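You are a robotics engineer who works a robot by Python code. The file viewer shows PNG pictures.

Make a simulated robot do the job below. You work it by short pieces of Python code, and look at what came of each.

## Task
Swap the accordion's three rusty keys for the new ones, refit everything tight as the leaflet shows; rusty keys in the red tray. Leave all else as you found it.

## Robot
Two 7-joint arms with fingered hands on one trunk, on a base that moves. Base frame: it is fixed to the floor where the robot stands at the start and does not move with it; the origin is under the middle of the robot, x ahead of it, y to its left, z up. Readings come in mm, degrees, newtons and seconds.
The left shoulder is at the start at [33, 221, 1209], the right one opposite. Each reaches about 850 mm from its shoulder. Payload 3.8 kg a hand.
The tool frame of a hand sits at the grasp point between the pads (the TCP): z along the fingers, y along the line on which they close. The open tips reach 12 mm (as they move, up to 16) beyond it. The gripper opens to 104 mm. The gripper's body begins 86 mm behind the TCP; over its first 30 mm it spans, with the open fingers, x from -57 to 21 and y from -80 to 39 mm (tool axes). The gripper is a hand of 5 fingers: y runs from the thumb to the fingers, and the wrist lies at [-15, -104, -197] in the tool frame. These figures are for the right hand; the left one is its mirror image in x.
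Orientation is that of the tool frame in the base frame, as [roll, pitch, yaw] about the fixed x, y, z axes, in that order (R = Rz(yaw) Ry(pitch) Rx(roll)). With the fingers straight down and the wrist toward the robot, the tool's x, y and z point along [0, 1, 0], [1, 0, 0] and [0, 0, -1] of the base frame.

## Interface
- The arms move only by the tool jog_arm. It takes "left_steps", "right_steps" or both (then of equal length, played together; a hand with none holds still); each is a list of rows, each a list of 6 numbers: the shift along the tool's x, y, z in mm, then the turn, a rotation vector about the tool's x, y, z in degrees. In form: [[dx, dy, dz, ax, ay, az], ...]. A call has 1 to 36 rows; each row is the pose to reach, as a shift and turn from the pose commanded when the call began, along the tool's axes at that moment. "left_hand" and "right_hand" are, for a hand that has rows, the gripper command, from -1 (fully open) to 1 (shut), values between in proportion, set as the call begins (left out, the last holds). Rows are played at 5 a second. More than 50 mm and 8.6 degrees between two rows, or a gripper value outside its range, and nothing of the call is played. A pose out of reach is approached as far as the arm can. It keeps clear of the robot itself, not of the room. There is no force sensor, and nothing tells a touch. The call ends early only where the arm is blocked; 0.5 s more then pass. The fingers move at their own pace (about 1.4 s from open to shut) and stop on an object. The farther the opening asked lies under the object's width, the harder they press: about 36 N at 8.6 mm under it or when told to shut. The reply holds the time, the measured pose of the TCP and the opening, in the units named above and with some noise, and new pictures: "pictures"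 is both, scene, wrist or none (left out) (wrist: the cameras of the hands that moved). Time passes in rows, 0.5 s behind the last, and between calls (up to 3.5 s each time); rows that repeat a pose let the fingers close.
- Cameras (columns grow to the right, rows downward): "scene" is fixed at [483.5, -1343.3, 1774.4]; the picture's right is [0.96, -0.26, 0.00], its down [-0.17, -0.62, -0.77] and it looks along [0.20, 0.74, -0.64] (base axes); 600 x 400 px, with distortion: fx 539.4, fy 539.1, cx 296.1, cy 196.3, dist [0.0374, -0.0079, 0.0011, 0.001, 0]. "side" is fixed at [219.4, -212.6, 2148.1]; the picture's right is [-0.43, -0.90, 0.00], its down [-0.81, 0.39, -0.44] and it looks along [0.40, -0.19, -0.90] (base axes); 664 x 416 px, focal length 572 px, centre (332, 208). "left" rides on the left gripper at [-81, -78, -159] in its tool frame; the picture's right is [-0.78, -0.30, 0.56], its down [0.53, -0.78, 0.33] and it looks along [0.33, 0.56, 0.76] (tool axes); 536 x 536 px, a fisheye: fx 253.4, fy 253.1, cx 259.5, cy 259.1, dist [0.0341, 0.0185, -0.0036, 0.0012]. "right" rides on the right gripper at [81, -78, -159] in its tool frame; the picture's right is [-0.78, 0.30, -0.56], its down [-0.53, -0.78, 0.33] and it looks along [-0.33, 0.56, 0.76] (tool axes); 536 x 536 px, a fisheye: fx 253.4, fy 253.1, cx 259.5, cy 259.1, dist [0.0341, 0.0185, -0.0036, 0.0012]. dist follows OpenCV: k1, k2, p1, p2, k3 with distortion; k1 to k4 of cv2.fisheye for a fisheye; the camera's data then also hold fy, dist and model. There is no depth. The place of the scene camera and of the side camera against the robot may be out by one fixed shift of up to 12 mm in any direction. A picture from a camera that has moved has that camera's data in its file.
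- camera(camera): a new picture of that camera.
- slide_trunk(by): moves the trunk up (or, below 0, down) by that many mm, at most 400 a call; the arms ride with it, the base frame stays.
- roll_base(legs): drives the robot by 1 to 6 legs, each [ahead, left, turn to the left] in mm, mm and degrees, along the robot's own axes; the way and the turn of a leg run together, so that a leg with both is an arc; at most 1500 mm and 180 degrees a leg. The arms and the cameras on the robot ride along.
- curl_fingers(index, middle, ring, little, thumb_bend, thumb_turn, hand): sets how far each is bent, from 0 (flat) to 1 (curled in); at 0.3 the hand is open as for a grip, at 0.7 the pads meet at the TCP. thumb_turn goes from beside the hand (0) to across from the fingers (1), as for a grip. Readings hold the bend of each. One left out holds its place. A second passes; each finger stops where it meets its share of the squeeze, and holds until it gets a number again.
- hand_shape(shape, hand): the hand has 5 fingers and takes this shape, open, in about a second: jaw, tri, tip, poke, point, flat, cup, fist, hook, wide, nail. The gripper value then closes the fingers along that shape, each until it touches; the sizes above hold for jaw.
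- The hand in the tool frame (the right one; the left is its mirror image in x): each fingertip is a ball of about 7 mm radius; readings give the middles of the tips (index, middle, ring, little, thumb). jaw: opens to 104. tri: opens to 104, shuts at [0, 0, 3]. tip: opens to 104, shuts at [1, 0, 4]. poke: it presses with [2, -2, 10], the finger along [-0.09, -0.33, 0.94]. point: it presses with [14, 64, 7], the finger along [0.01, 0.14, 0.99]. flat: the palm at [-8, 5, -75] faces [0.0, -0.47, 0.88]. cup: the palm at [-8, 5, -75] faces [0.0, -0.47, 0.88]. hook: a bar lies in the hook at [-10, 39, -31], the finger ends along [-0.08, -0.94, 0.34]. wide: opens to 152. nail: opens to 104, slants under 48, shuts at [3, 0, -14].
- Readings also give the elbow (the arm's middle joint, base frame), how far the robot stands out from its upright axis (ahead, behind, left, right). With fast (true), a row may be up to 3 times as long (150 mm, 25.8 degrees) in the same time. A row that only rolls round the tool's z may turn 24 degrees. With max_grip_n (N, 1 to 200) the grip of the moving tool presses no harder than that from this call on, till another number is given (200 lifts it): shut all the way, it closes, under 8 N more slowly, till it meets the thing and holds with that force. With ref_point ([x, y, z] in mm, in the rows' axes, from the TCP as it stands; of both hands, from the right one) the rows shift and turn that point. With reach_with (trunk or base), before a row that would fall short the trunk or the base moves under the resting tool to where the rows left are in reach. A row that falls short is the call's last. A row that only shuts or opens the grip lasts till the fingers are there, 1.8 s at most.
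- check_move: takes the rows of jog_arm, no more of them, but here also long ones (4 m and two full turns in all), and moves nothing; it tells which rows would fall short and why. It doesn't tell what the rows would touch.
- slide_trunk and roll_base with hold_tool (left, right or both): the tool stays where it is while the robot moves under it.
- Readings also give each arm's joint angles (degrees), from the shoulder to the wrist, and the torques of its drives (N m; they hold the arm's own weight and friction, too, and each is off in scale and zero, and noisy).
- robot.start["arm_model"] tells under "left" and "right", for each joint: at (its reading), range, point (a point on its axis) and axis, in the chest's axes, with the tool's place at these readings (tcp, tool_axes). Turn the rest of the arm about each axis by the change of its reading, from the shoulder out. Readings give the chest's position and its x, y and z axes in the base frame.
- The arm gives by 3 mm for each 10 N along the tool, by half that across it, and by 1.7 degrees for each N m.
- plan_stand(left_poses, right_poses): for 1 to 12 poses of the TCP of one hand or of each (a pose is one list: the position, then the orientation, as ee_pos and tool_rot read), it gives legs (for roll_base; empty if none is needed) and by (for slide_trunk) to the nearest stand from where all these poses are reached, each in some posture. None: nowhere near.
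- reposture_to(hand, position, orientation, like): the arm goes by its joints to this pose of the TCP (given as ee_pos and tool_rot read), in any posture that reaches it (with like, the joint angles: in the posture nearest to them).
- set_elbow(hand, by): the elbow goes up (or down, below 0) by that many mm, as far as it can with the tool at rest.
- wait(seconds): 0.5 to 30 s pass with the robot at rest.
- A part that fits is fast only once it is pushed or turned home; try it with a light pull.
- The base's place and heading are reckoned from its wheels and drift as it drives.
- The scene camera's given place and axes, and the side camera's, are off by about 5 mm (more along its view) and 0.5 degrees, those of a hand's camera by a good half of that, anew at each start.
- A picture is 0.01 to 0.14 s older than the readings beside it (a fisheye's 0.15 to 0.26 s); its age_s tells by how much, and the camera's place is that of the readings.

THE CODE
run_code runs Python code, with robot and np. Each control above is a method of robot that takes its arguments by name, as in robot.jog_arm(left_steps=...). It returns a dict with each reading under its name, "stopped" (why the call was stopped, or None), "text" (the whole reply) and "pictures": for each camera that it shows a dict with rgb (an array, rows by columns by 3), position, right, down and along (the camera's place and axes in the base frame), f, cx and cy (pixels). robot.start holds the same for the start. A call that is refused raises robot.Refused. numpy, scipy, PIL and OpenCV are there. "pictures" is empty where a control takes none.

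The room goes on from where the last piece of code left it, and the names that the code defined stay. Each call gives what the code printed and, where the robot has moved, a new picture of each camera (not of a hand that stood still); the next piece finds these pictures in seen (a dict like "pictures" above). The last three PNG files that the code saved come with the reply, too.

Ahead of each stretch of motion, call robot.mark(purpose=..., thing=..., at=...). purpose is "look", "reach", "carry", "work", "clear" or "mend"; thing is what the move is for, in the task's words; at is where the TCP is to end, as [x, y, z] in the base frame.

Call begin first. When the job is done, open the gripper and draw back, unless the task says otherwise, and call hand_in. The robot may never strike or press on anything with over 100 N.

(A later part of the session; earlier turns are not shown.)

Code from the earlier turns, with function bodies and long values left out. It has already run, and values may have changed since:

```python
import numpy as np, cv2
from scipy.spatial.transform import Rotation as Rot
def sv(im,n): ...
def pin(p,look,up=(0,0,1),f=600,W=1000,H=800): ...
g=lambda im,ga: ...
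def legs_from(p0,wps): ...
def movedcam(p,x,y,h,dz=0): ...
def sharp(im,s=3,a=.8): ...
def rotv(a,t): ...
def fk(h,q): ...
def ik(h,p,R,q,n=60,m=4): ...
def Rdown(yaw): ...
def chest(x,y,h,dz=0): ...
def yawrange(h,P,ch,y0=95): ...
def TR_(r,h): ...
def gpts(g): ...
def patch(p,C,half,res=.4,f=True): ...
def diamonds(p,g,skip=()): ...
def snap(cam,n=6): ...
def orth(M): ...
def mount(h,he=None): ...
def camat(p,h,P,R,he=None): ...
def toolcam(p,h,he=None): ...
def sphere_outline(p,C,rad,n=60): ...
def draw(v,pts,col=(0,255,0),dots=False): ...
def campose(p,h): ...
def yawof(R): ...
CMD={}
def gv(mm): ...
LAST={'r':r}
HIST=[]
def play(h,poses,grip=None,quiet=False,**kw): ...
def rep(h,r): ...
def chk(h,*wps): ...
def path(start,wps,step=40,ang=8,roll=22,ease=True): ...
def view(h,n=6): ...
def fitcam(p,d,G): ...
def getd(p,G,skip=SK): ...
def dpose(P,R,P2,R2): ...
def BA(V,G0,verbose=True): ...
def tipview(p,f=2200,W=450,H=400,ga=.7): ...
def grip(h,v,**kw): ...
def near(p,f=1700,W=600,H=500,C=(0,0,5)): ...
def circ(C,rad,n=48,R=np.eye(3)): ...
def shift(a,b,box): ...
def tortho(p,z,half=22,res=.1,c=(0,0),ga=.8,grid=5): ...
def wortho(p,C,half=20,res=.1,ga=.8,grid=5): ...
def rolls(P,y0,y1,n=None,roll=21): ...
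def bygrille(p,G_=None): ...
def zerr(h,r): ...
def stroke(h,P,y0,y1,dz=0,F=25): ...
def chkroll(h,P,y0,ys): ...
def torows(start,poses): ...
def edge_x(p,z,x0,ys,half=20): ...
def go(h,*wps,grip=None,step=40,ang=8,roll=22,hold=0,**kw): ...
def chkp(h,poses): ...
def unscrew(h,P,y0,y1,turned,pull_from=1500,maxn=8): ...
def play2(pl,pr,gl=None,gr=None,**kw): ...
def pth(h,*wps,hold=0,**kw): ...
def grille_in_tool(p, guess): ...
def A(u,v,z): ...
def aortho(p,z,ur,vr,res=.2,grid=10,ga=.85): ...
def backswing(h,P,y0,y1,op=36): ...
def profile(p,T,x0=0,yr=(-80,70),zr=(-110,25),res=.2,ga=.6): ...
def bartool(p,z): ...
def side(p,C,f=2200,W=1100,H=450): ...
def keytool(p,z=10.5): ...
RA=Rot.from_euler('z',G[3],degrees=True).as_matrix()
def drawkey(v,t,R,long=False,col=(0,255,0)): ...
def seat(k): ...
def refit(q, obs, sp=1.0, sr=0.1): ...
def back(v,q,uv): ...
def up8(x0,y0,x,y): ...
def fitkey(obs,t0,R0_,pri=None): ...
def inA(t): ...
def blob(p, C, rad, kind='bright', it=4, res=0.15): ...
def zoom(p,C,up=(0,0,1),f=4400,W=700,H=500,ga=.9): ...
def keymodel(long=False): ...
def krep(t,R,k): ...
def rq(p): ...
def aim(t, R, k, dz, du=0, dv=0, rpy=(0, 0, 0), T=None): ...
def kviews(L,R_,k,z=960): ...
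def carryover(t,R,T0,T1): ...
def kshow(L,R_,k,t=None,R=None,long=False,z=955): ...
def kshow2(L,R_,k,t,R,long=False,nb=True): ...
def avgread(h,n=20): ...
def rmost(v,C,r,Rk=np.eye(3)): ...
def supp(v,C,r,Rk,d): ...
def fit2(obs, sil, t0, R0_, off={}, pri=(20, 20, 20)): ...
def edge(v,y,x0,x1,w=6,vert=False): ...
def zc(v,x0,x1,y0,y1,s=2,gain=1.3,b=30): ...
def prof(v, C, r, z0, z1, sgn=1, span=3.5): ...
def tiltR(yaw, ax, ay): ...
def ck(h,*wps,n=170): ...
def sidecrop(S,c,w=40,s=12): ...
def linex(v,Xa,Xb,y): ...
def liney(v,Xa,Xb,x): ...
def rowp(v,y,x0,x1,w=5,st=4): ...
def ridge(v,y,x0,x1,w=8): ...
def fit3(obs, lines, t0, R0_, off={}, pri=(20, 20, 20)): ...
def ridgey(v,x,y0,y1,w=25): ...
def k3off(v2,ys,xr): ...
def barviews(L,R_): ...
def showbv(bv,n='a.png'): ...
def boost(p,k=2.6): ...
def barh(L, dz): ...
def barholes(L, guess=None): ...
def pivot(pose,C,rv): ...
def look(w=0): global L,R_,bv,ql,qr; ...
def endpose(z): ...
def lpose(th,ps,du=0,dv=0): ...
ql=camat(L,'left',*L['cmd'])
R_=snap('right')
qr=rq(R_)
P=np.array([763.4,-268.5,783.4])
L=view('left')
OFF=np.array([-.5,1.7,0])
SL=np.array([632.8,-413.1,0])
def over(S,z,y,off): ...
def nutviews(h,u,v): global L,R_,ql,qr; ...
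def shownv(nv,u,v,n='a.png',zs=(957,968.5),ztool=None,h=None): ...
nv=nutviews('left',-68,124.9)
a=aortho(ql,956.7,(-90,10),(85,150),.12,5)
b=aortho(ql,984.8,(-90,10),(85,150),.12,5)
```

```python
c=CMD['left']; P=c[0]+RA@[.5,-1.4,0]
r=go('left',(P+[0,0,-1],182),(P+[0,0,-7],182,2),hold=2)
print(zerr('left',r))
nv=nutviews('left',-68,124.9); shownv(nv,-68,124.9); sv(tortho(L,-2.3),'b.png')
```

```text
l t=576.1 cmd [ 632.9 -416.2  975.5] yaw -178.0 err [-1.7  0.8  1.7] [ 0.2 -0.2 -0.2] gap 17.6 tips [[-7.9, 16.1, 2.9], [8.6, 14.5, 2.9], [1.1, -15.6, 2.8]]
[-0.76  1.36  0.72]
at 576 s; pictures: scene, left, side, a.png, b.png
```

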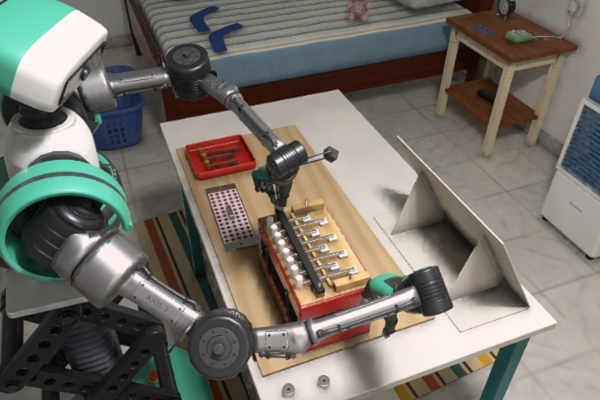

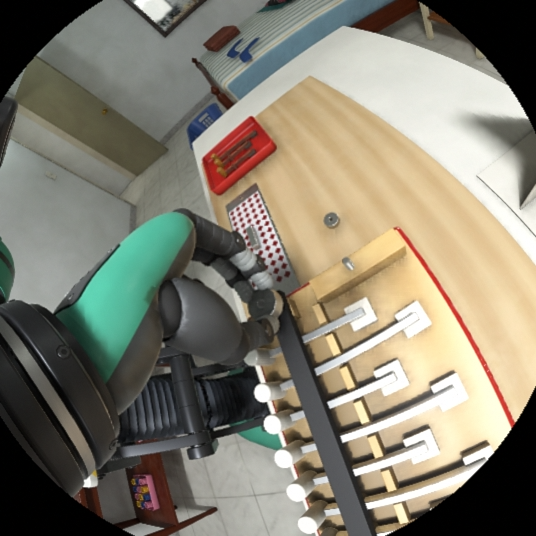

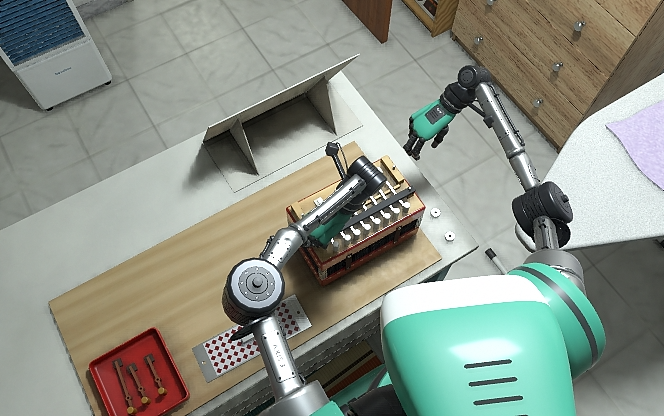

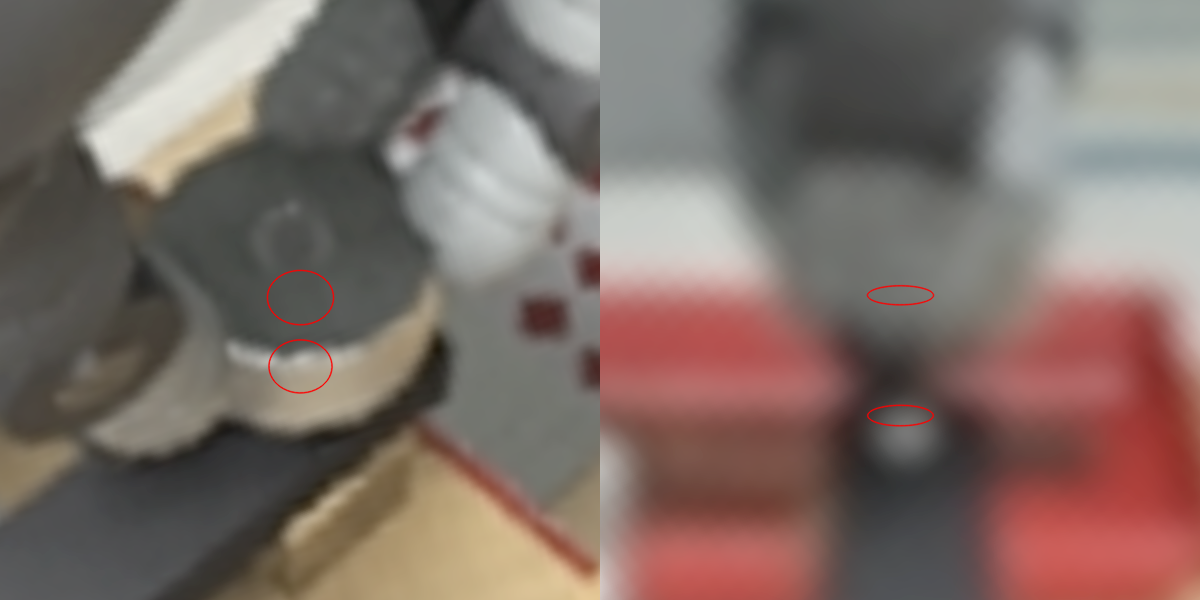

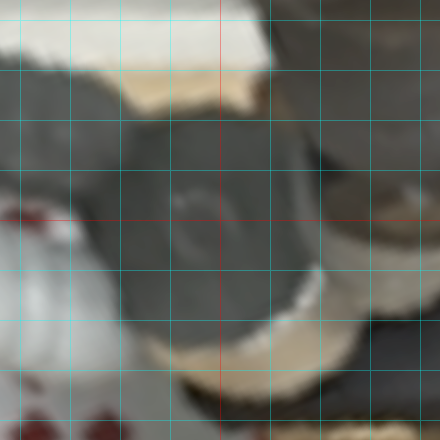

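```python
robot.mark(purpose='work',thing='left bar nut',at=[632.8,-413.1,968.3])
c=CMD['left']; P=np.r_[c[0][:2],971.0]
r=go('left',(P,182,2.5),hold=1); print(zerr('left',r))
def turn_about(h,off,dy,F=25,roll=21):
    P,R=CMD[h]; n=int(np.ceil(abs(dy)/roll)); s=np.sign(dy)
    ys=list(np.linspace(0,dy-3*s,n+1)[1:])+[dy]
    rows=[[0,0,0,0,0,-float(y)] for y in ys]
    r=robot.jog_arm(**{h+'_steps':rows,h+'_hand':1},max_grip_n=F,ref_point=list(map(float,off)))
    LAST['r']=r
    if r['stopped']: print('STOPPED',r['stopped']); CMD[h]=TR_(r,h); return r
    R2=R@Rot.from_euler('z',-dy,degrees=True).as_matrix(); CMD[h]=(P+R@off-R2@off,R2); HIST.append((h,CMD[h],r)); rep(h,r); return r
try:
    r=turn_about('left',np.array([-.3,2.3,0]),-252,F=22)
    print(zerr('left',r))
except robot.Refused as e: print('refused',e)
nv=nutviews('left',-68,124.9); shownv(nv,-68,124.9); sv(tortho(L,-2.3),'b.png')
```

```text
l t=576.8 cmd [ 632.9 -416.2  971. ] yaw -178.0 err [-1.   2.6  0.9] [ 0.2 -0.3 -0.2] gap 17.9 tips [[-7.9, 16.1, 2.9], [9.3, 14.5, 2.9], [0.4, -16.3, 3.0]]
[-0.81  2.54  0.67]
l t=580.0 cmd [ 635.4 -413.4  971. ] yaw -70.0 err [-1.9 -0.6  0.3] [-0.1  0.4  0. ] gap 17.2 tips [[-7.9, 16.1, 2.9], [7.5, 13.8, 2.7], [0.9, -15.0, 3.1]]
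[-1.27 -0.31  0.51]
at 580 s; pictures: scene, left, side, a.png, b.png
```

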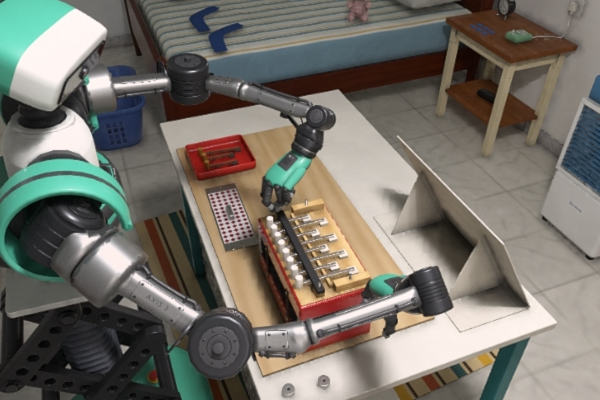

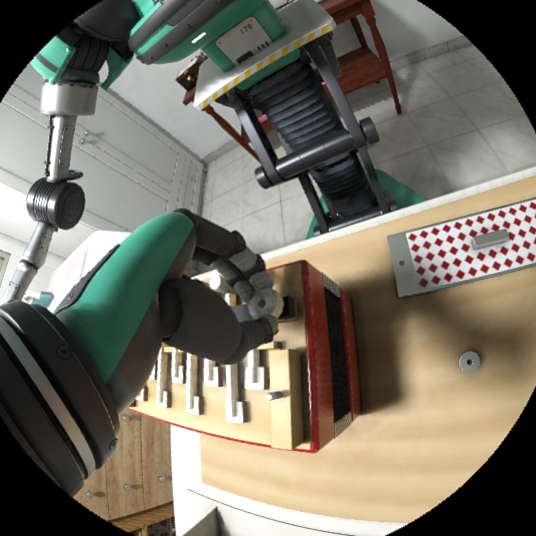

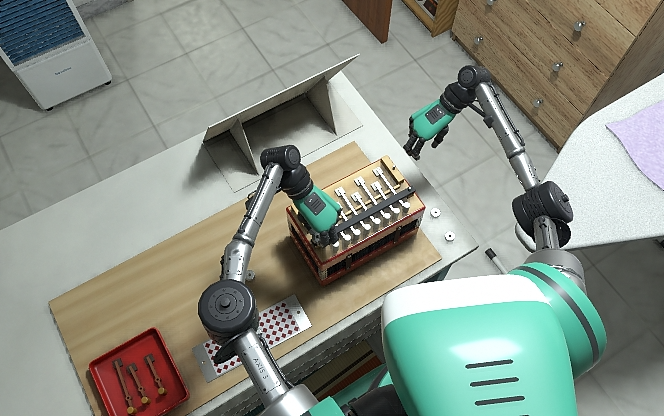

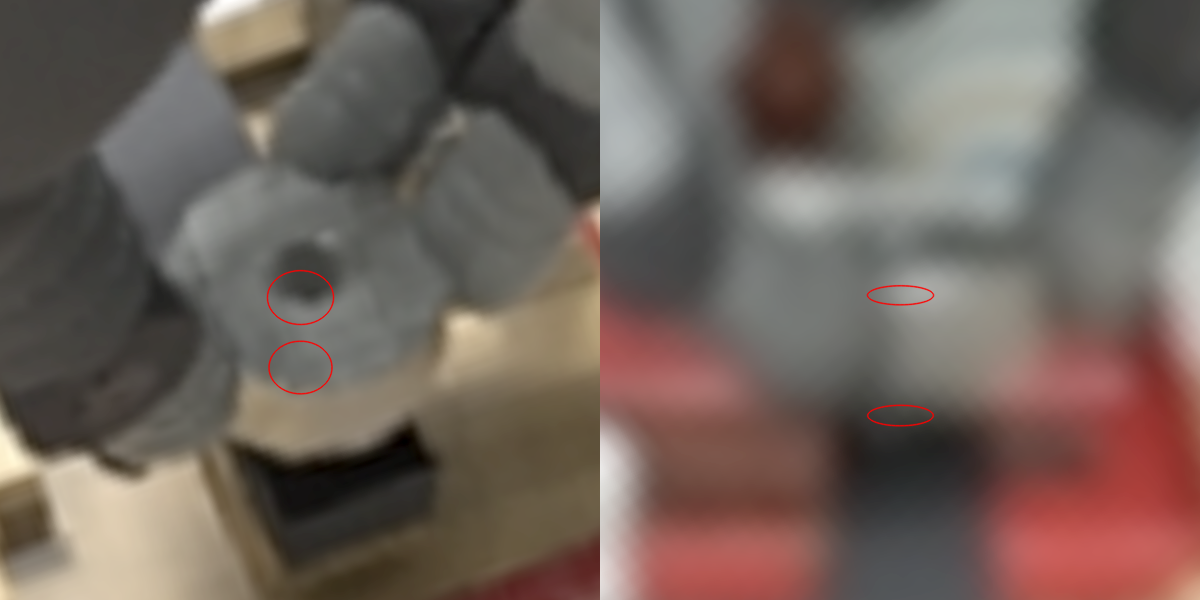

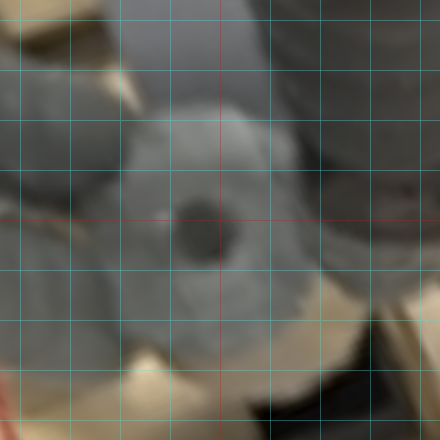

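```python
def nutfit(p,h):
    # hole of the nut in the tool frame, on the plane 2.3 mm above the TCP
    q=toolcam(p,h); im=tortho(p,-2.3); return im
def cw(h,P,y0,y1,F=22,dz=-.7):
    Q=P+[0,0,dz]
    r=play(h,[CMD[h],(Q,Rdown(y0))]+rolls(Q,y0,y1),grip=1,max_grip_n=F,quiet=True); return r
def back(h,P,y1,y0,op=37):
    s=np.sign(y0-y1)
    return play(h,[CMD[h],(P,Rdown(y1+5*s))]+rolls(P,y1+5*s,y0),grip=gv(op),quiet=True)
def info(h,r,tag=''):
    e=np.degrees(Rot.from_matrix(TR_(r,h)[1]@CMD[h][1].T).as_rotvec())
    print(tag,'t %.1f'%r['clock'],'err',zerr(h,r).round(1),'rot',e.round(1),'gap',r[h+'_finger_gap'],'tq',r[h+'_joint torques'][4:])
def hv(h):
    p=snap(h,4); p['h']=h; p['cmd']=CMD[h]; return p
ims=[]; TOT={'bL':252}; y=-70
for k in range(3):
    P=np.array([632.8,-413.1,971.0-.7*k])
    r=back('left',P,y,188); a=hv('left'); info('left',r,'open')
    r=cw('left',P,188,-72); y=-72; b=hv('left'); info('left',r,'cw'); TOT['bL']+=260
    ims.append(np.vstack([tortho(a,P[2]-974,res=.125),tortho(b,P[2]-.7-974,res=.125)]))
    if r['stopped']: break
sv(np.hstack(ims),'a.png')
```

```text
open t 584.7 err [-0.8  1.7  0.5] rot [-0.1  0.1  0.3] gap 38.3 tq [0.01, -0.49, -0.32]
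cw t 589.2 err [-0.7  0.9  1.1] rot [-0.2  0.3  0.1] gap 15.0 tq [0.58, -0.32, -0.14]
open t 593.8 err [-1.   0.9  0.9] rot [ 0.1  0.1 -0. ] gap 38.4 tq [-0.04, -0.44, -0.31]
cw t 598.6 err [-1.   0.6  1.4] rot [0.  0.2 0.2] gap 14.5 tq [0.3, -0.46, -0.2]
open t 603.3 err [-0.3  1.2  1. ] rot [0.1 0.1 0.2] gap 39.5 tq [0.07, -0.57, -0.29]
cw t 607.7 err [-0.7  1.3 -0.1] rot [ 0.  -0.4  0.1] gap 15.6 tq [0.94, 0.04, -0.31]
at 608 s; pictures: scene, side, a.png
```

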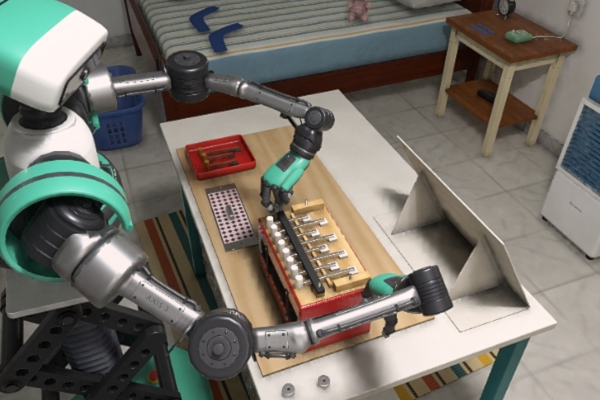

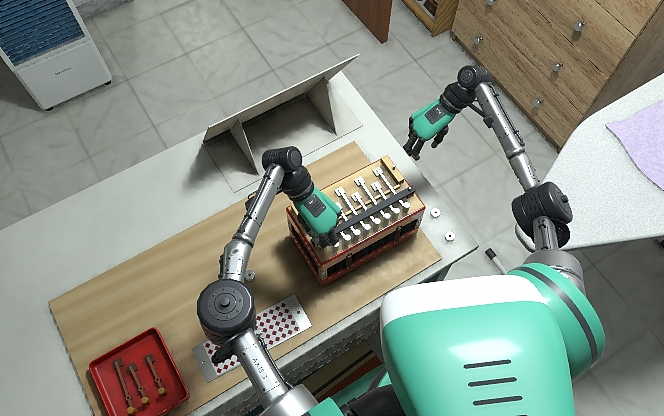

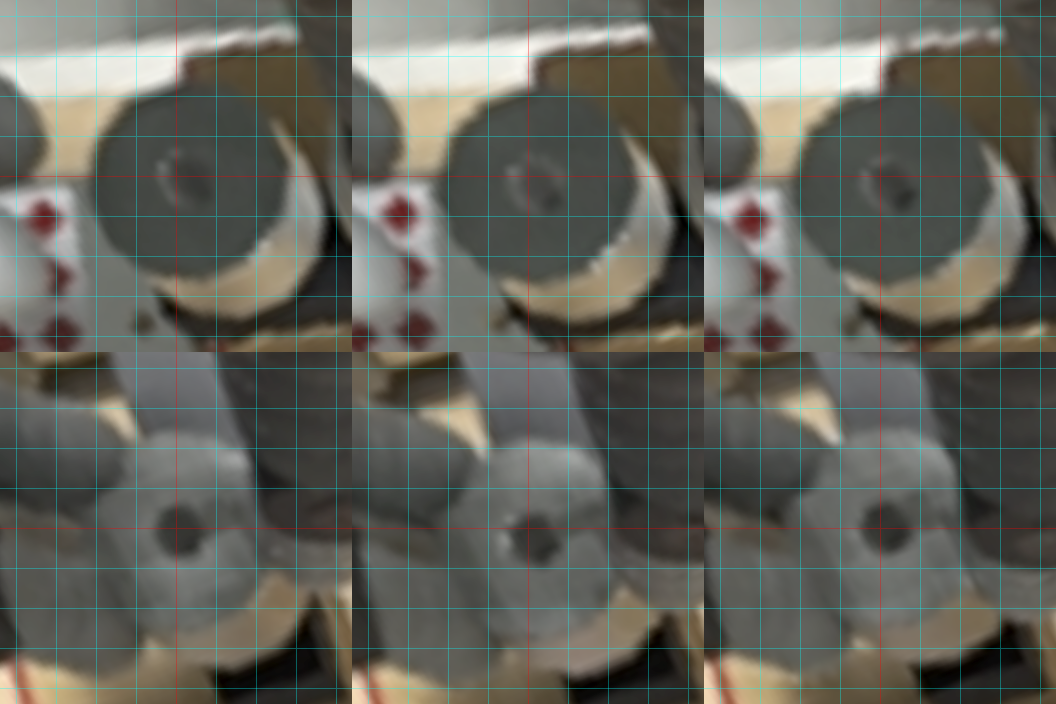

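```python
nv0=nv
nv=nutviews('left',-68,124.9)
def rowprof(w,x0,x1): return w['rgb'][:,x0:x1].mean((1,2))
sv(np.vstack([np.hstack([nv0[0]['rgb'],nv0[1]['rgb']]),np.hstack([nv[0]['rgb'],nv[1]['rgb']])]),'a.png')
for w in (nv0[1],nv[1]):
    p=rowprof(w,310,370); gr=np.gradient(p); print([(int(i),round(float(gr[i]),2)) for i in range(200,470) if abs(gr[i])>.35 and abs(gr[i])==np.abs(gr[i-12:i+13]).max()])
```

```text
[(219, -1.85), (267, 2.17), (308, -0.81), (411, -1.76)]
[(243, -2.28), (293, 1.92), (335, -0.85), (426, -1.8)]
at 608 s; pictures: a.png
```

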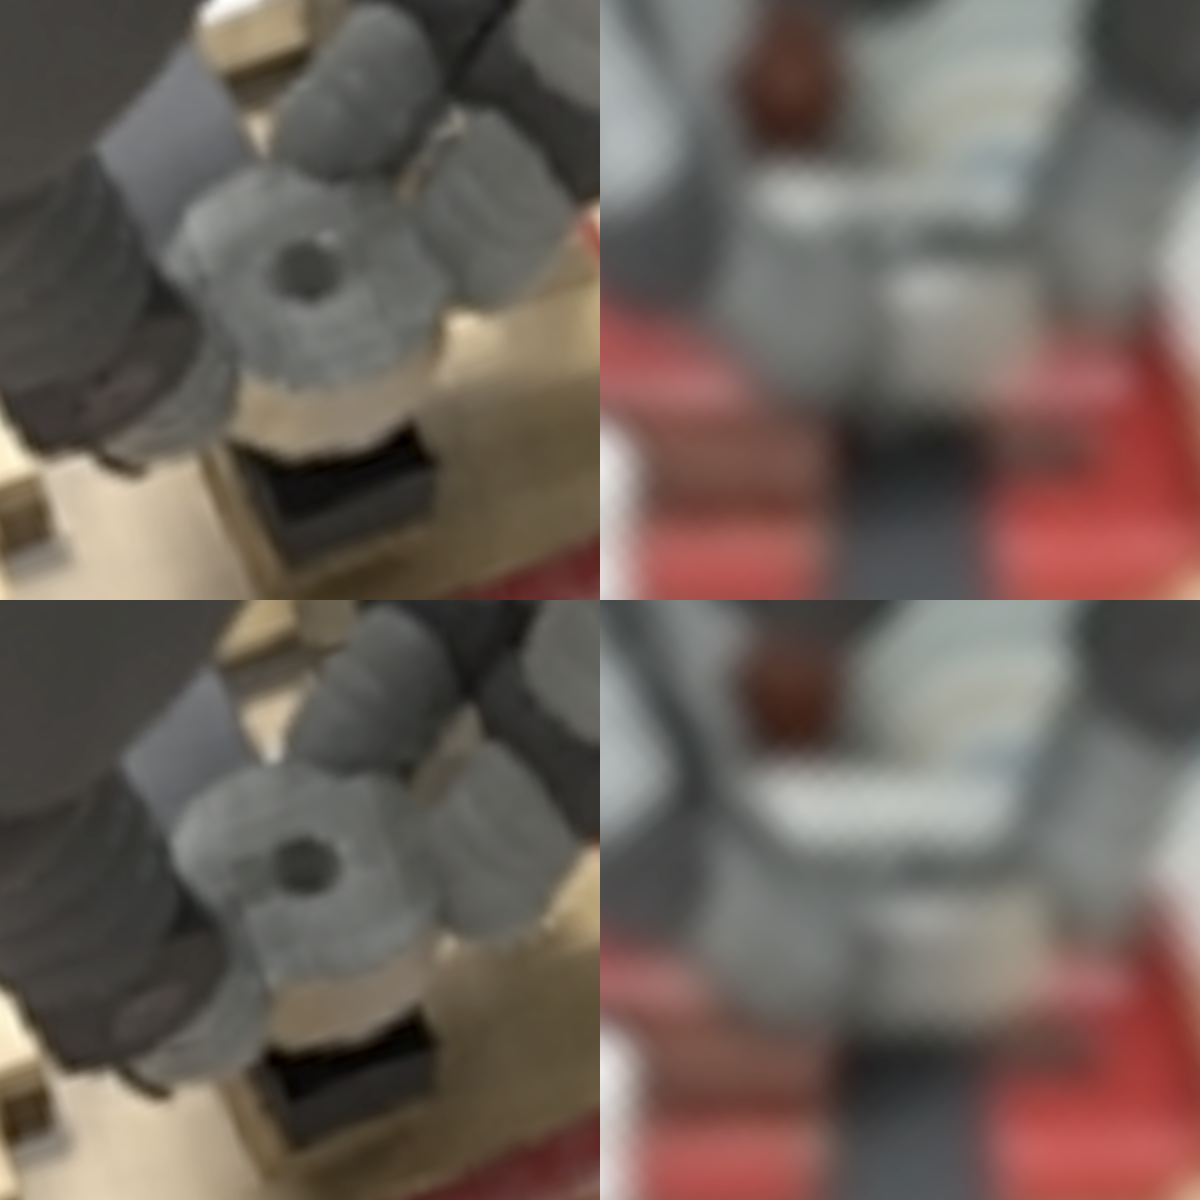

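```python
def info(h,r,tag=''):
    e=np.degrees(Rot.from_matrix(TR_(r,h)[1]@CMD[h][1].T).as_rotvec())
    print(tag,'t %.1f'%r['clock'],'yaw %.0f'%yawof(CMD[h][1]),'err',zerr(h,r).round(1),'rot',e.round(1),'gap',r[h+'_finger_gap'],'tq',r[h+'_joint torques'][4:],'tips',np.array(r[h+'_fingertips'])[[0,1,4]].tolist())
P=np.array([632.8,-413.1,968.9])
r=back('left',P,-72,188); r=cw('left',P,188,-72); info('left',r,'cw'); TOT['bL']+=260
nv0=nv; nv=nutviews('left',-68,124.9)
for w in (nv0[1],nv[1]):
    p=rowprof(w,310,370); gr=np.gradient(p); print([(int(i),round(float(gr[i]),2)) for i in range(200,470) if abs(gr[i])>.35 and abs(gr[i])==np.abs(gr[i-12:i+13]).max()])
sv(np.vstack([np.hstack([nv0[0]['rgb'],nv0[1]['rgb']]),np.hstack([nv[0]['rgb'],nv[1]['rgb']])]),'a.png')
for i,(h,c,rr) in enumerate(HIST):
    if h=='left' and abs(c[0][0]-633)<3 and abs(c[0][1]+413)<3: 
        e=np.degrees(Rot.from_matrix(TR_(rr,h)[1]@c[1].T).as_rotvec()); print(i,'%.0f'%rr['clock'],c[0].round(1),'%.0f'%yawof(c[1]),e.round(1),rr['left_finger_gap'],rr['left_joint torques'][4:],np.array(rr[h+'_fingertips'])[[0,1,4]].tolist())
```

```text
cw t 617.6 yaw -72 err [-1.8  1.6  0.6] rot [-0.3  0.3 -0.1] gap 14.0 tq [0.78, 0.18, -0.32] tips [[-9.1, 13.1, 3.9], [8.3, 14.1, 4.9], [-1.6, -17.0, 2.1]]
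[(243, -2.28), (293, 1.92), (335, -0.85), (426, -1.8)]
[(249, -2.16), (304, 1.65), (349, -0.67), (434, -1.72)]
51 223 [ 633.3 -413.3  992.3] -65 [ 0.2  0.2 -0.1] 37.6 [1.07, 0.06, -0.2] [[-7.7, 25.5, 3.9], [8.8, 25.3, 4.0], [0.2, -27.1, 3.5]]
52 224 [ 632.8 -413.1  968.3] -65 [0.2 0.2 0. ] 37.6 [1.07, -0.12, -0.16] [[-7.7, 25.5, 3.9], [8.8, 25.3, 4.0], [0.2, -27.1, 3.5]]
53 229 [ 632.8 -413.1  968.3] -165 [ 0.2  0.1 -0.2] 15.1 [0.37, -0.5, -0.25] [[-7.0, 13.1, 3.7], [10.1, 12.5, 2.7], [-2.5, -16.9, 2.5]]
54 231 [ 632.8 -413.1  968.3] -165 [ 0.1  0.3 -0.2] 38.0 [0.06, -0.53, -0.26] [[-8.7, 24.8, 3.6], [9.7, 25.3, 4.6], [-0.2, -25.9, 1.6]]
55 235 [ 632.8 -413.1  969. ] -72 [-0.   0.1  0.1] 38.0 [0.93, -0.11, -0.17] [[-8.7, 24.8, 3.6], [9.7, 25.3, 4.6], [-0.2, -25.9, 1.6]]
56 239 [ 632.8 -413.1  969. ] -172 [ 0.1 -0.4  0.1] 14.7 [-0.83, -0.51, -0.07] [[-10.7, 13.2, 3.3], [9.4, 13.1, 3.3], [-0.2, -16.6, 2.4]]
57 244 [ 632.8 -413.1  969.7] -72 [-0.1  0.3 -0.1] 37.1 [0.96, -0.09, -0.18] [[-8.8, 25.1, 4.1], [7.7, 24.7, 3.8], [-0.1, -25.8, 3.3]]
58 248 [ 632.8 -413.1  969.7] -172 [ 0.4 -0.4  0.1] 14.7 [-0.92, -0.44, -0.11] [[-8.1, 15.0, 3.5], [9.9, 13.6, 5.2], [1.4, -16.9, 2.2]]
59 253 [ 632.8 -413.1  970.4] -72 [-0.   0.4  0. ] 36.5 [0.9, -0.08, -0.15] [[-9.4, 23.6, 4.3], [9.1, 25.2, 4.1], [-0.1, -26.2, 3.4]]
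60 257 [ 632.8 -413.1  970.4] -172 [ 0.3 -0.3  0. ] 15.4 [-0.71, -0.35, -0.15] [[-8.5, 13.7, 2.7], [9.7, 13.7, 4.3], [1.1, -16.8, 2.2]]
61 262 [ 632.8 -413.1  971. ] -72 [ 0. -0.  0.] 34.0 [1.17, -0.19, -0.27] [[-7.6, 23.7, 3.3], [9.3, 24.7, 3.1], [-0.4, -26.8, 2.7]]
62 266 [ 632.8 -413.1  971. ] -172 [-0.1 -0.2 -0.1] 13.0 [-0.87, -0.7, -0.18] [[-7.1, 16.1, 5.0], [10.3, 13.0, 2.9], [-1.2, -16.2, 3.1]]
63 270 [ 632.8 -413.1  971.7] -72 [-0.1  0.2 -0.1] 36.6 [0.9, -0.1, -0.18] [[-8.7, 24.9, 4.8], [9.4, 24.7, 4.1], [-0.1, -26.8, 2.8]]
64 275 [ 632.8 -413.1  976.2] -172 [ 0.1  0.2 -0. ] 14.8 [-0.05, -0.56, -0.28] [[-8.4, 14.6, 3.2], [10.9, 12.2, 2.6], [0.3, -16.8, 2.9]]
65 276 [ 632.8 -413.1 1003.7] -174 [0.1 0.1 0.2] 14.6 [-0.11, -0.56, -0.21] [[-8.8, 14.2, 4.9], [7.6, 13.6, 2.8], [1.0, -15.4, 1.8]]
194 574 [ 632.4 -414.8  982.5] -178 [ 0.1 -0.3 -0.2] 17.5 [0.0, -0.51, -0.24] [[-7.9, 15.5, 3.8], [8.8, 15.2, 4.0], [1.1, -15.6, 2.8]]
197 580 [ 635.4 -413.4  971. ] -70 [-0.1  0.4  0. ] 17.2 [0.21, -0.61, -0.2] [[-7.9, 16.1, 2.9], [7.5, 13.8, 2.7], [0.9, -15.0, 3.1]]
198 585 [ 632.8 -413.1  971. ] -172 [-0.1  0.1  0.3] 38.3 [0.01, -0.49, -0.32] [[-8.3, 24.7, 4.4], [8.7, 25.5, 3.8], [-0.3, -27.2, 3.3]]
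199 589 [ 632.8 -413.1  970.3] -72 [-0.2  0.3  0.1] 15.0 [0.58, -0.32, -0.14] [[-9.4, 12.9, 4.1], [8.9, 13.7, 3.7], [2.1, -16.8, 1.9]]
200 594 [ 632.8 -413.1  970.3] -172 [ 0.1  0.1 -0. ] 38.4 [-0.04, -0.44, -0.31] [[-9.5, 24.8, 4.0], [9.3, 25.5, 3.1], [1.2, -27.2, 3.3]]
201 599 [ 632.8 -413.1  969.6] -72 [0.  0.2 0.2] 14.5 [0.3, -0.46, -0.2] [[-9.1, 12.9, 5.3], [8.6, 14.2, 4.7], [0.6, -17.0, 2.8]]
202 603 [ 632.8 -413.1  969.6] -172 [0.1 0.1 0.2] 39.5 [0.07, -0.57, -0.29] [[-7.8, 26.2, 4.0], [9.4, 26.7, 4.3], [0.0, -26.6, 3.3]]
203 608 [ 632.8 -413.1  968.9] -72 [ 0.  -0.4  0.1] 15.6 [0.94, 0.04, -0.31] [[-8.2, 12.3, 3.6], [10.5, 13.9, 4.4], [0.1, -16.2, 2.3]]
204 613 [ 632.8 -413.1  968.9] -172 [ 0.  -0.1 -0. ] 37.4 [0.13, -0.57, -0.16] [[-9.3, 26.1, 4.0], [8.9, 25.7, 4.5], [-0.4, -26.3, 2.7]]
205 618 [ 632.8 -413.1  968.2] -72 [-0.3  0.3 -0.1] 14.0 [0.78, 0.18, -0.32] [[-9.1, 13.1, 3.9], [8.3, 14.1, 4.9], [-1.6, -17.0, 2.1]]
at 618 s; pictures: scene, side, a.png
```

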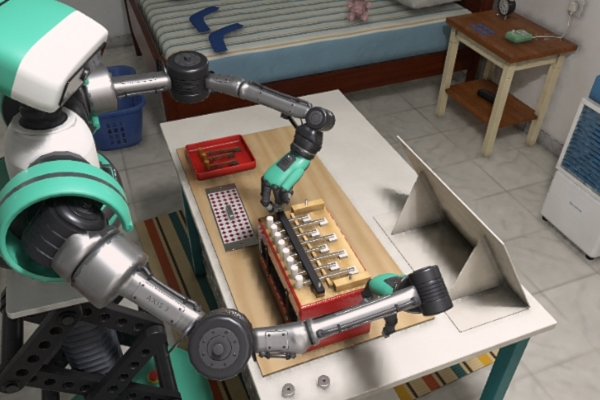

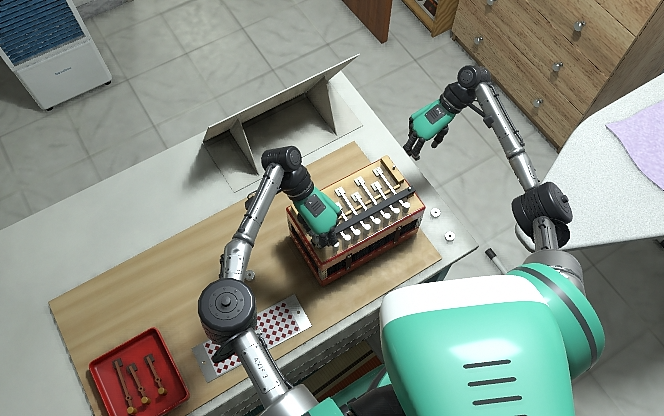

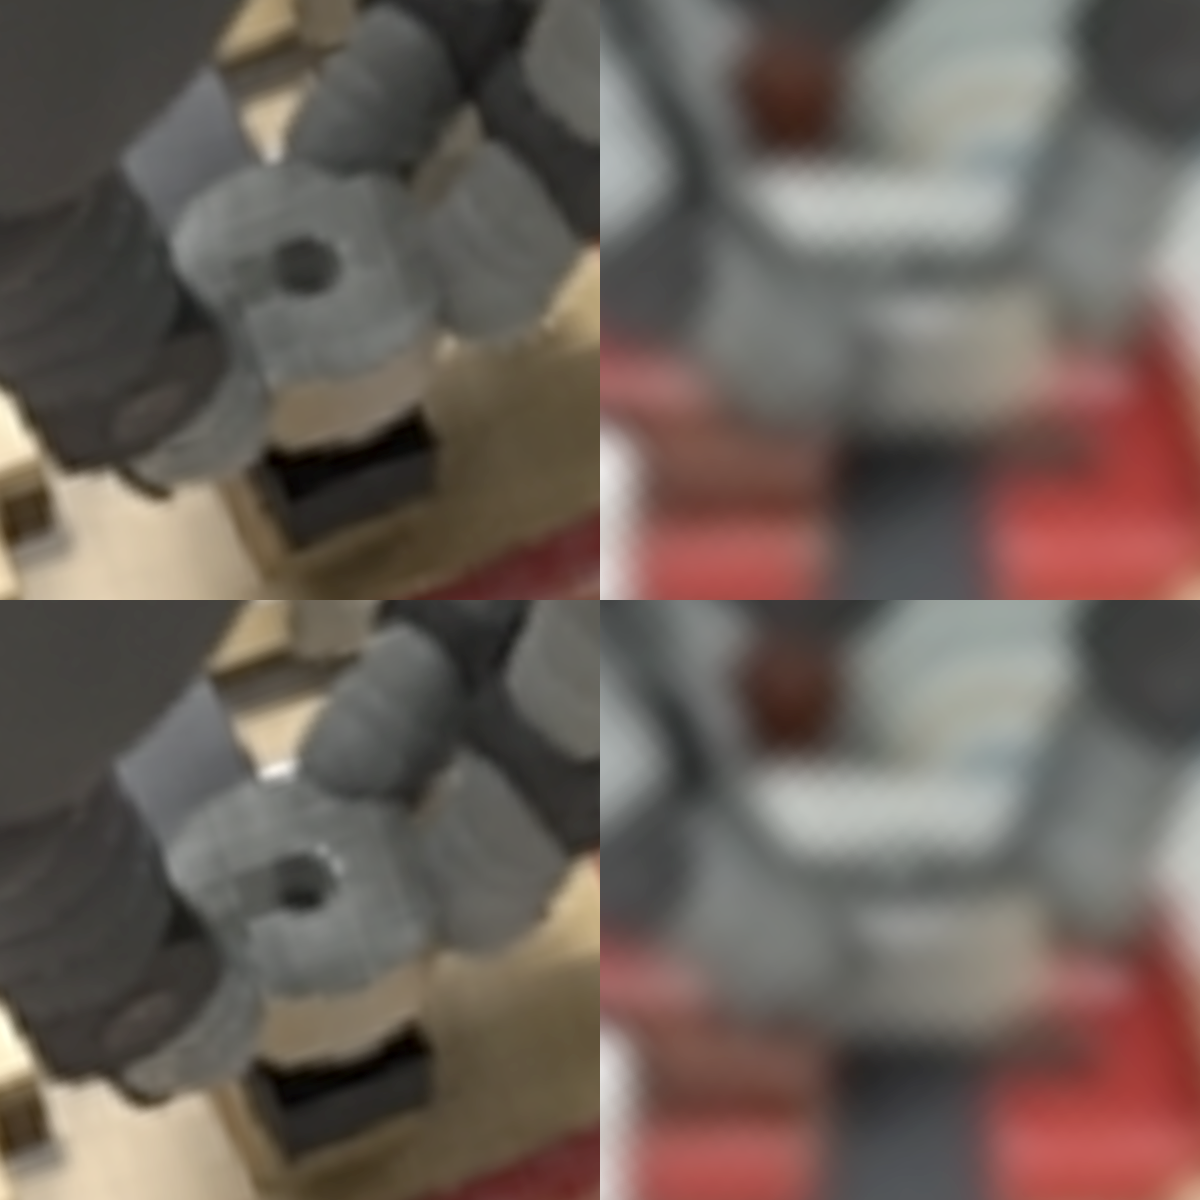

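```python
P=np.array([632.8,-413.1,968.2]); Q=P+[0,0,-.5]
r=back('left',P,-72,188); ims=[tortho(hv('left'),-2.3,res=.125)]
r=play('left',[CMD['left'],(Q,Rdown(188))]+rolls(Q,188,113),grip=1,max_grip_n=22,quiet=True); info('left',r); ims.append(tortho(hv('left'),-2.3,res=.125)); TOT['bL']+=75
y=113
for y1 in (68,23,-22,-67):
    r=play('left',rolls(Q,y,y1),quiet=True); info('left',r); ims.append(tortho(hv('left'),-2.3,res=.125)); TOT['bL']+=y-y1; y=y1
    e=np.degrees(Rot.from_matrix(TR_(r,'left')[1]@CMD['left'][1].T).as_rotvec())
    if r['stopped'] or e[2]>.7: break
while len(ims)<6: ims.append(ims[0]*0)
sv(np.vstack([np.hstack(ims[:3]),np.hstack(ims[3:])]),'a.png'); print(TOT)
nv0=nv; nv=nutviews('left',-68,124.9)
for w in (nv0[1],nv[1]):
    p=rowprof(w,310,370); gr=np.gradient(p); print([(int(i),round(float(gr[i]),2)) for i in range(200,470) if abs(gr[i])>.35 and abs(gr[i])==np.abs(gr[i-12:i+13]).max()])
sv(np.vstack([np.hstack([nv0[0]['rgb'],nv0[1]['rgb']]),np.hstack([nv[0]['rgb'],nv[1]['rgb']])]),'b.png')
```

```text
t 625.5 yaw 113 err [-0.1  1.5  1.3] rot [-0.2  0.   0.2] gap 16.1 tq [-0.38, -0.05, -0.19] tips [[-9.4, 14.0, 4.3], [9.1, 13.2, 4.0], [0.0, -18.2, 1.8]]
 t 626.7 yaw 68 err [ 0.3 -0.5  1.4] rot [ 0.3 -0.3 -0.2] gap 16.0 tq [-0.27, 0.42, -0.21] tips [[-7.6, 14.9, 3.7], [10.3, 11.4, 3.2], [0.0, -17.4, 1.5]]
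 t 627.9 yaw 23 err [ 0.4 -0.2  0.6] rot [-0.2  0.1  0. ] gap 15.9 tq [0.75, 0.25, -0.21] tips [[-7.6, 14.9, 3.7], [10.3, 11.4, 3.2], [0.0, -17.4, 1.5]]
 t 629.1 yaw -22 err [ 1.1 -1.2  0.6] rot [-0.4  0.1  0.3] gap 15.0 tq [1.07, -0.93, -0.19] tips [[-7.6, 15.1, 4.6], [9.3, 12.0, 4.1], [-1.8, -16.7, 2.6]]
 t 630.4 yaw -67 err [ 1.  -3.2  0.6] rot [-0.6  0.3  0.7] gap 15.0 tq [0.95, -1.86, -0.12] tips [[-7.9, 14.7, 3.7], [10.5, 9.0, 3.4], [-5.6, -16.8, 1.9]]
{'bL': 1547}
[(249, -2.16), (304, 1.65), (349, -0.67), (434, -1.72)]
[(245, -2.15), (297, 1.01), (332, -0.43), (431, -1.68)]
at 630 s; pictures: scene, left, side, a.png, b.png
```

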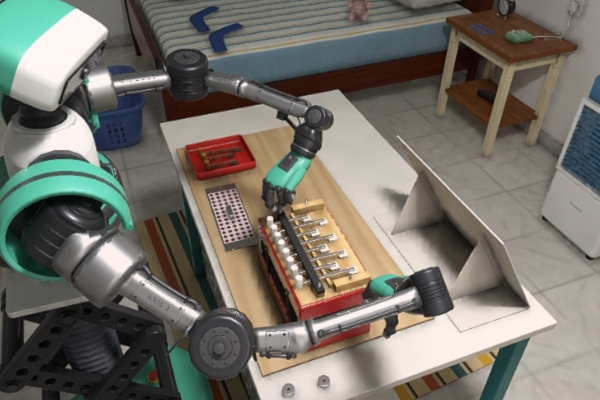

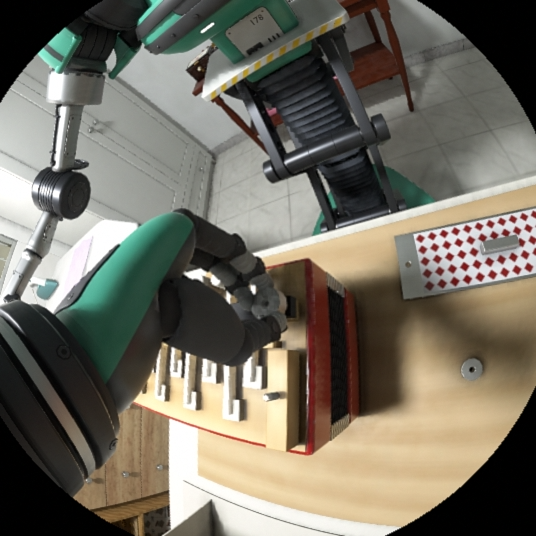

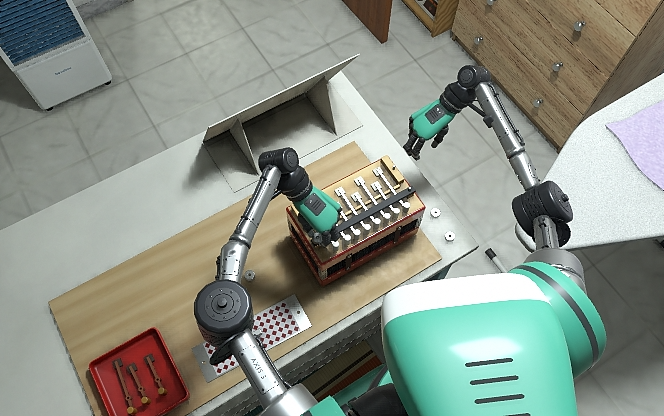

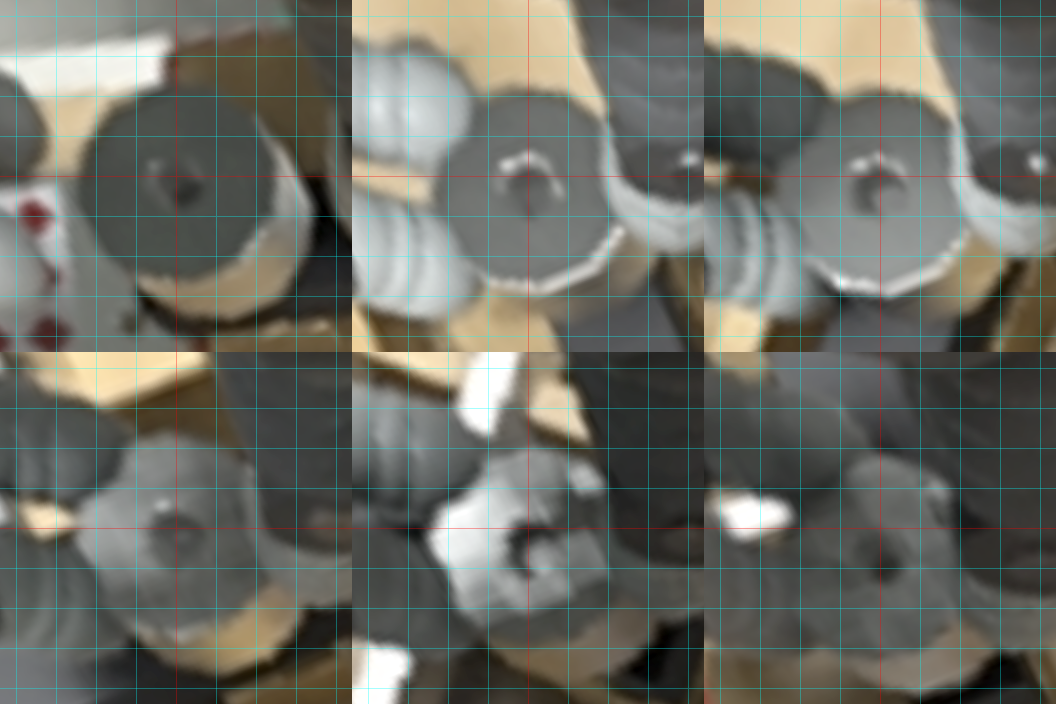

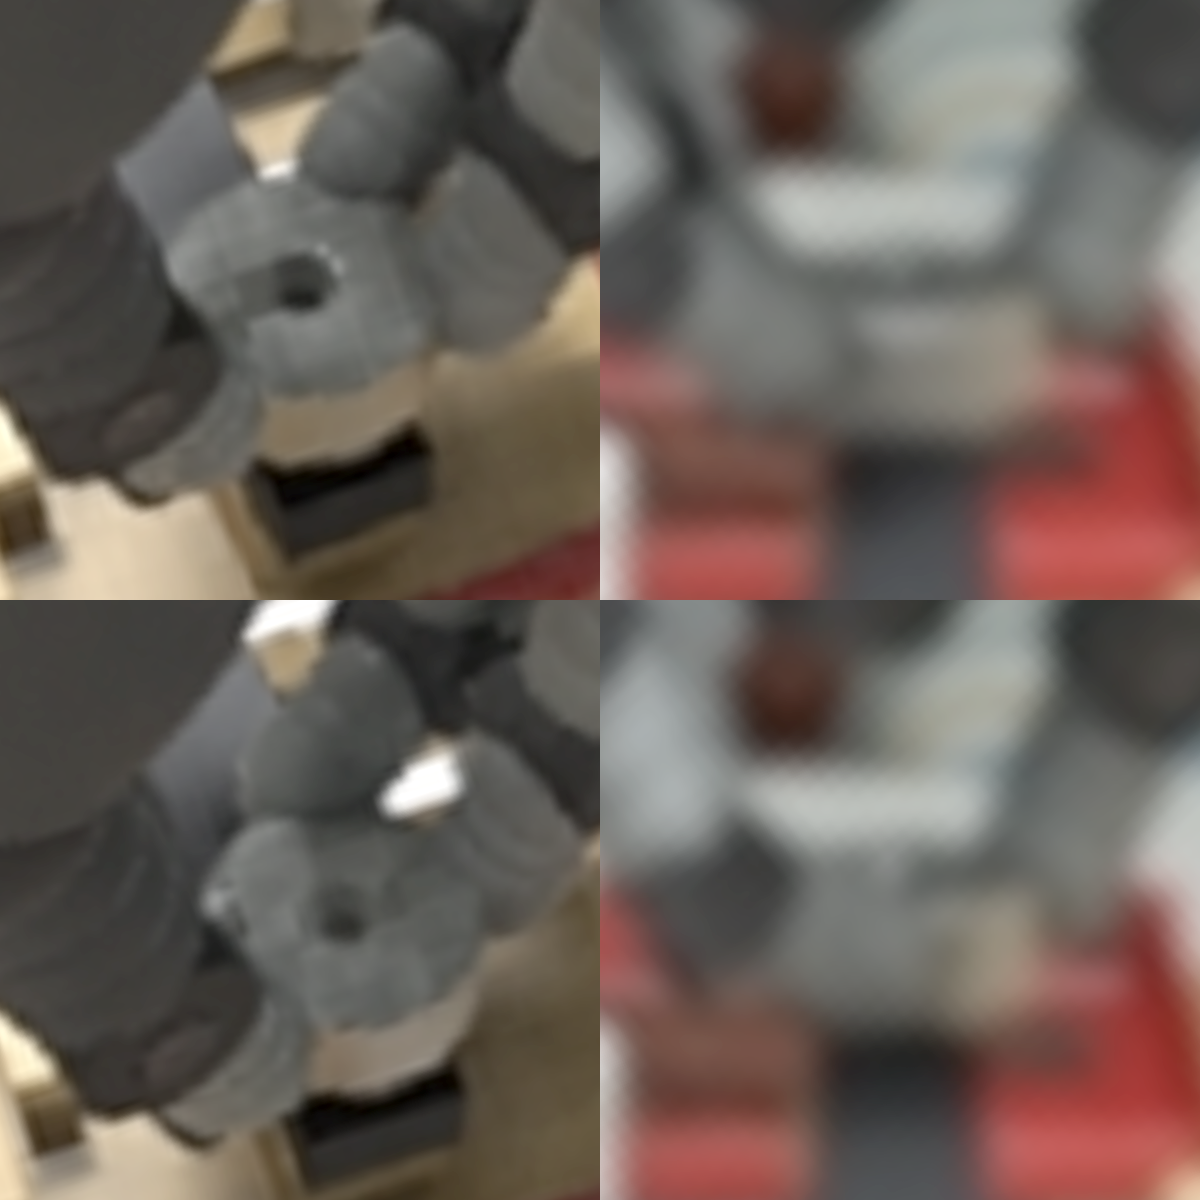

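```python
def nutw(h,C,half=20):
    p=hv(h); q=camat(p,h,*p['cmd']); return q,wortho(q,C,half,.1,grid=0)
CB=np.array([633.6,-413.6,970.3])
r=back('left',Q,-67,110); r=play('left',[CMD['left']],quiet=True)
q0,i0=nutw('left',CB)
r=play('left',[CMD['left']]+rolls(Q,110,80,roll=10),grip=1,max_grip_n=35,quiet=True); info('left',r)
r=play('left',[CMD['left']],quiet=True); info('left',r)
q1,i1=nutw('left',CB)
sv(np.hstack([i0,i1]),'a.png')
```

```text
t 637.0 yaw 80 err [-0.4  1.4 -1.3] rot [0.3 0.1 0. ] gap 16.0 tq [-1.17, 1.03, -0.07] tips [[-0.5, 17.0, 4.0], [10.4, 10.7, 3.2], [-6.5, -15.4, 1.8]]
 t 637.6 yaw 80 err [-0.6  1.9 -0.7] rot [0.3 0.2 0.3] gap 13.7 tq [-1.37, 1.01, -0.16] tips [[-9.4, 15.2, 4.0], [9.5, 12.2, 2.5], [-6.5, -15.4, 1.8]]
at 638 s; pictures: scene, left, side, a.png
```

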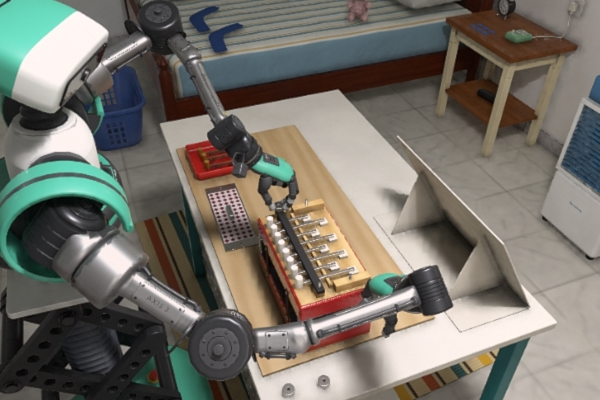

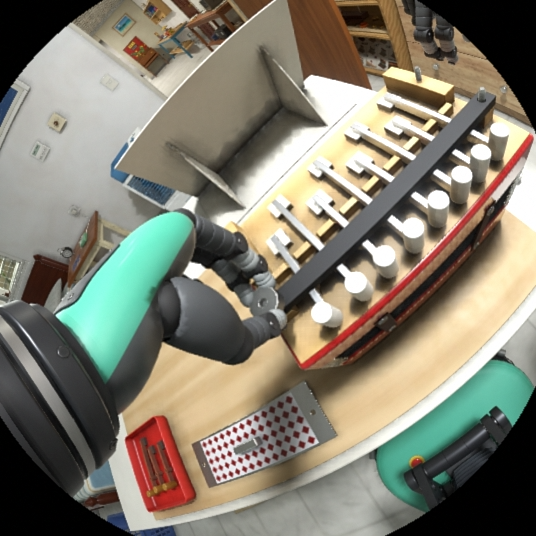

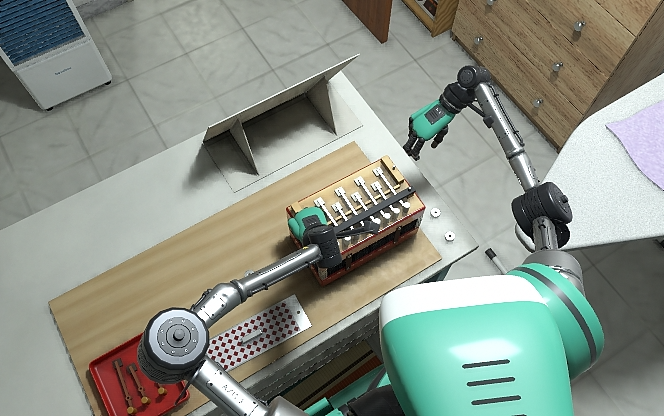

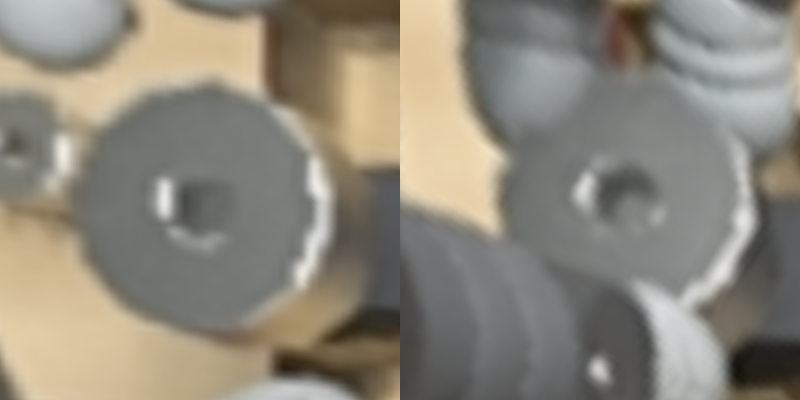

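```python
robot.mark(purpose='clear',thing='left bar nut',at=[640,-370,1010])
c=CMD['left']
r=play('left',[c,(c[0]+[0,0,1],Rdown(82))]+path((c[0]+[0,0,1],Rdown(82)),[(c[0]+[0,3,25],86),((640,-370,1010),90)]),grip=gv(38))
robot.mark(purpose='reach',thing='right bar nut',at=[619,-759,777.5])
r=go('right',((660,-768,885),135),((622,-760,830),100),((619,-759,805),95),grip=gv(40),hold=2)
Rv=view('right'); q=camat(Rv,'right',*Rv['cmd'])
sv(np.hstack([wortho(q,(619,-759,780),25),wortho(q,(545,-754,780),25)]),'a.png')
L=hv('left'); ql=camat(L,'left',*L['cmd']); sv(aortho(ql,956.7,(-110,30),(-150,150),.25,10),'b.png')
```

```text
l t=640.3 cmd [ 640. -370. 1010.] yaw 90.0 err [0.  0.8 1.2] [-0.2 -0.   0.2] gap 38.3 tips [[-8.5, 26.1, 3.5], [9.2, 25.9, 3.6], [0.0, -27.0, 3.7]]
r t=643.4 cmd [ 619. -759.  805.] yaw 95.0 err [-1.7  0.1 -0.7] [ 0.3 -0.1  0.1] gap 42.1 tips [[8.6, 28.6, 3.2], [-8.5, 27.2, 2.0], [0.4, -27.6, 3.0]]
at 643 s; pictures: scene, right, left, side, a.png, b.png
```

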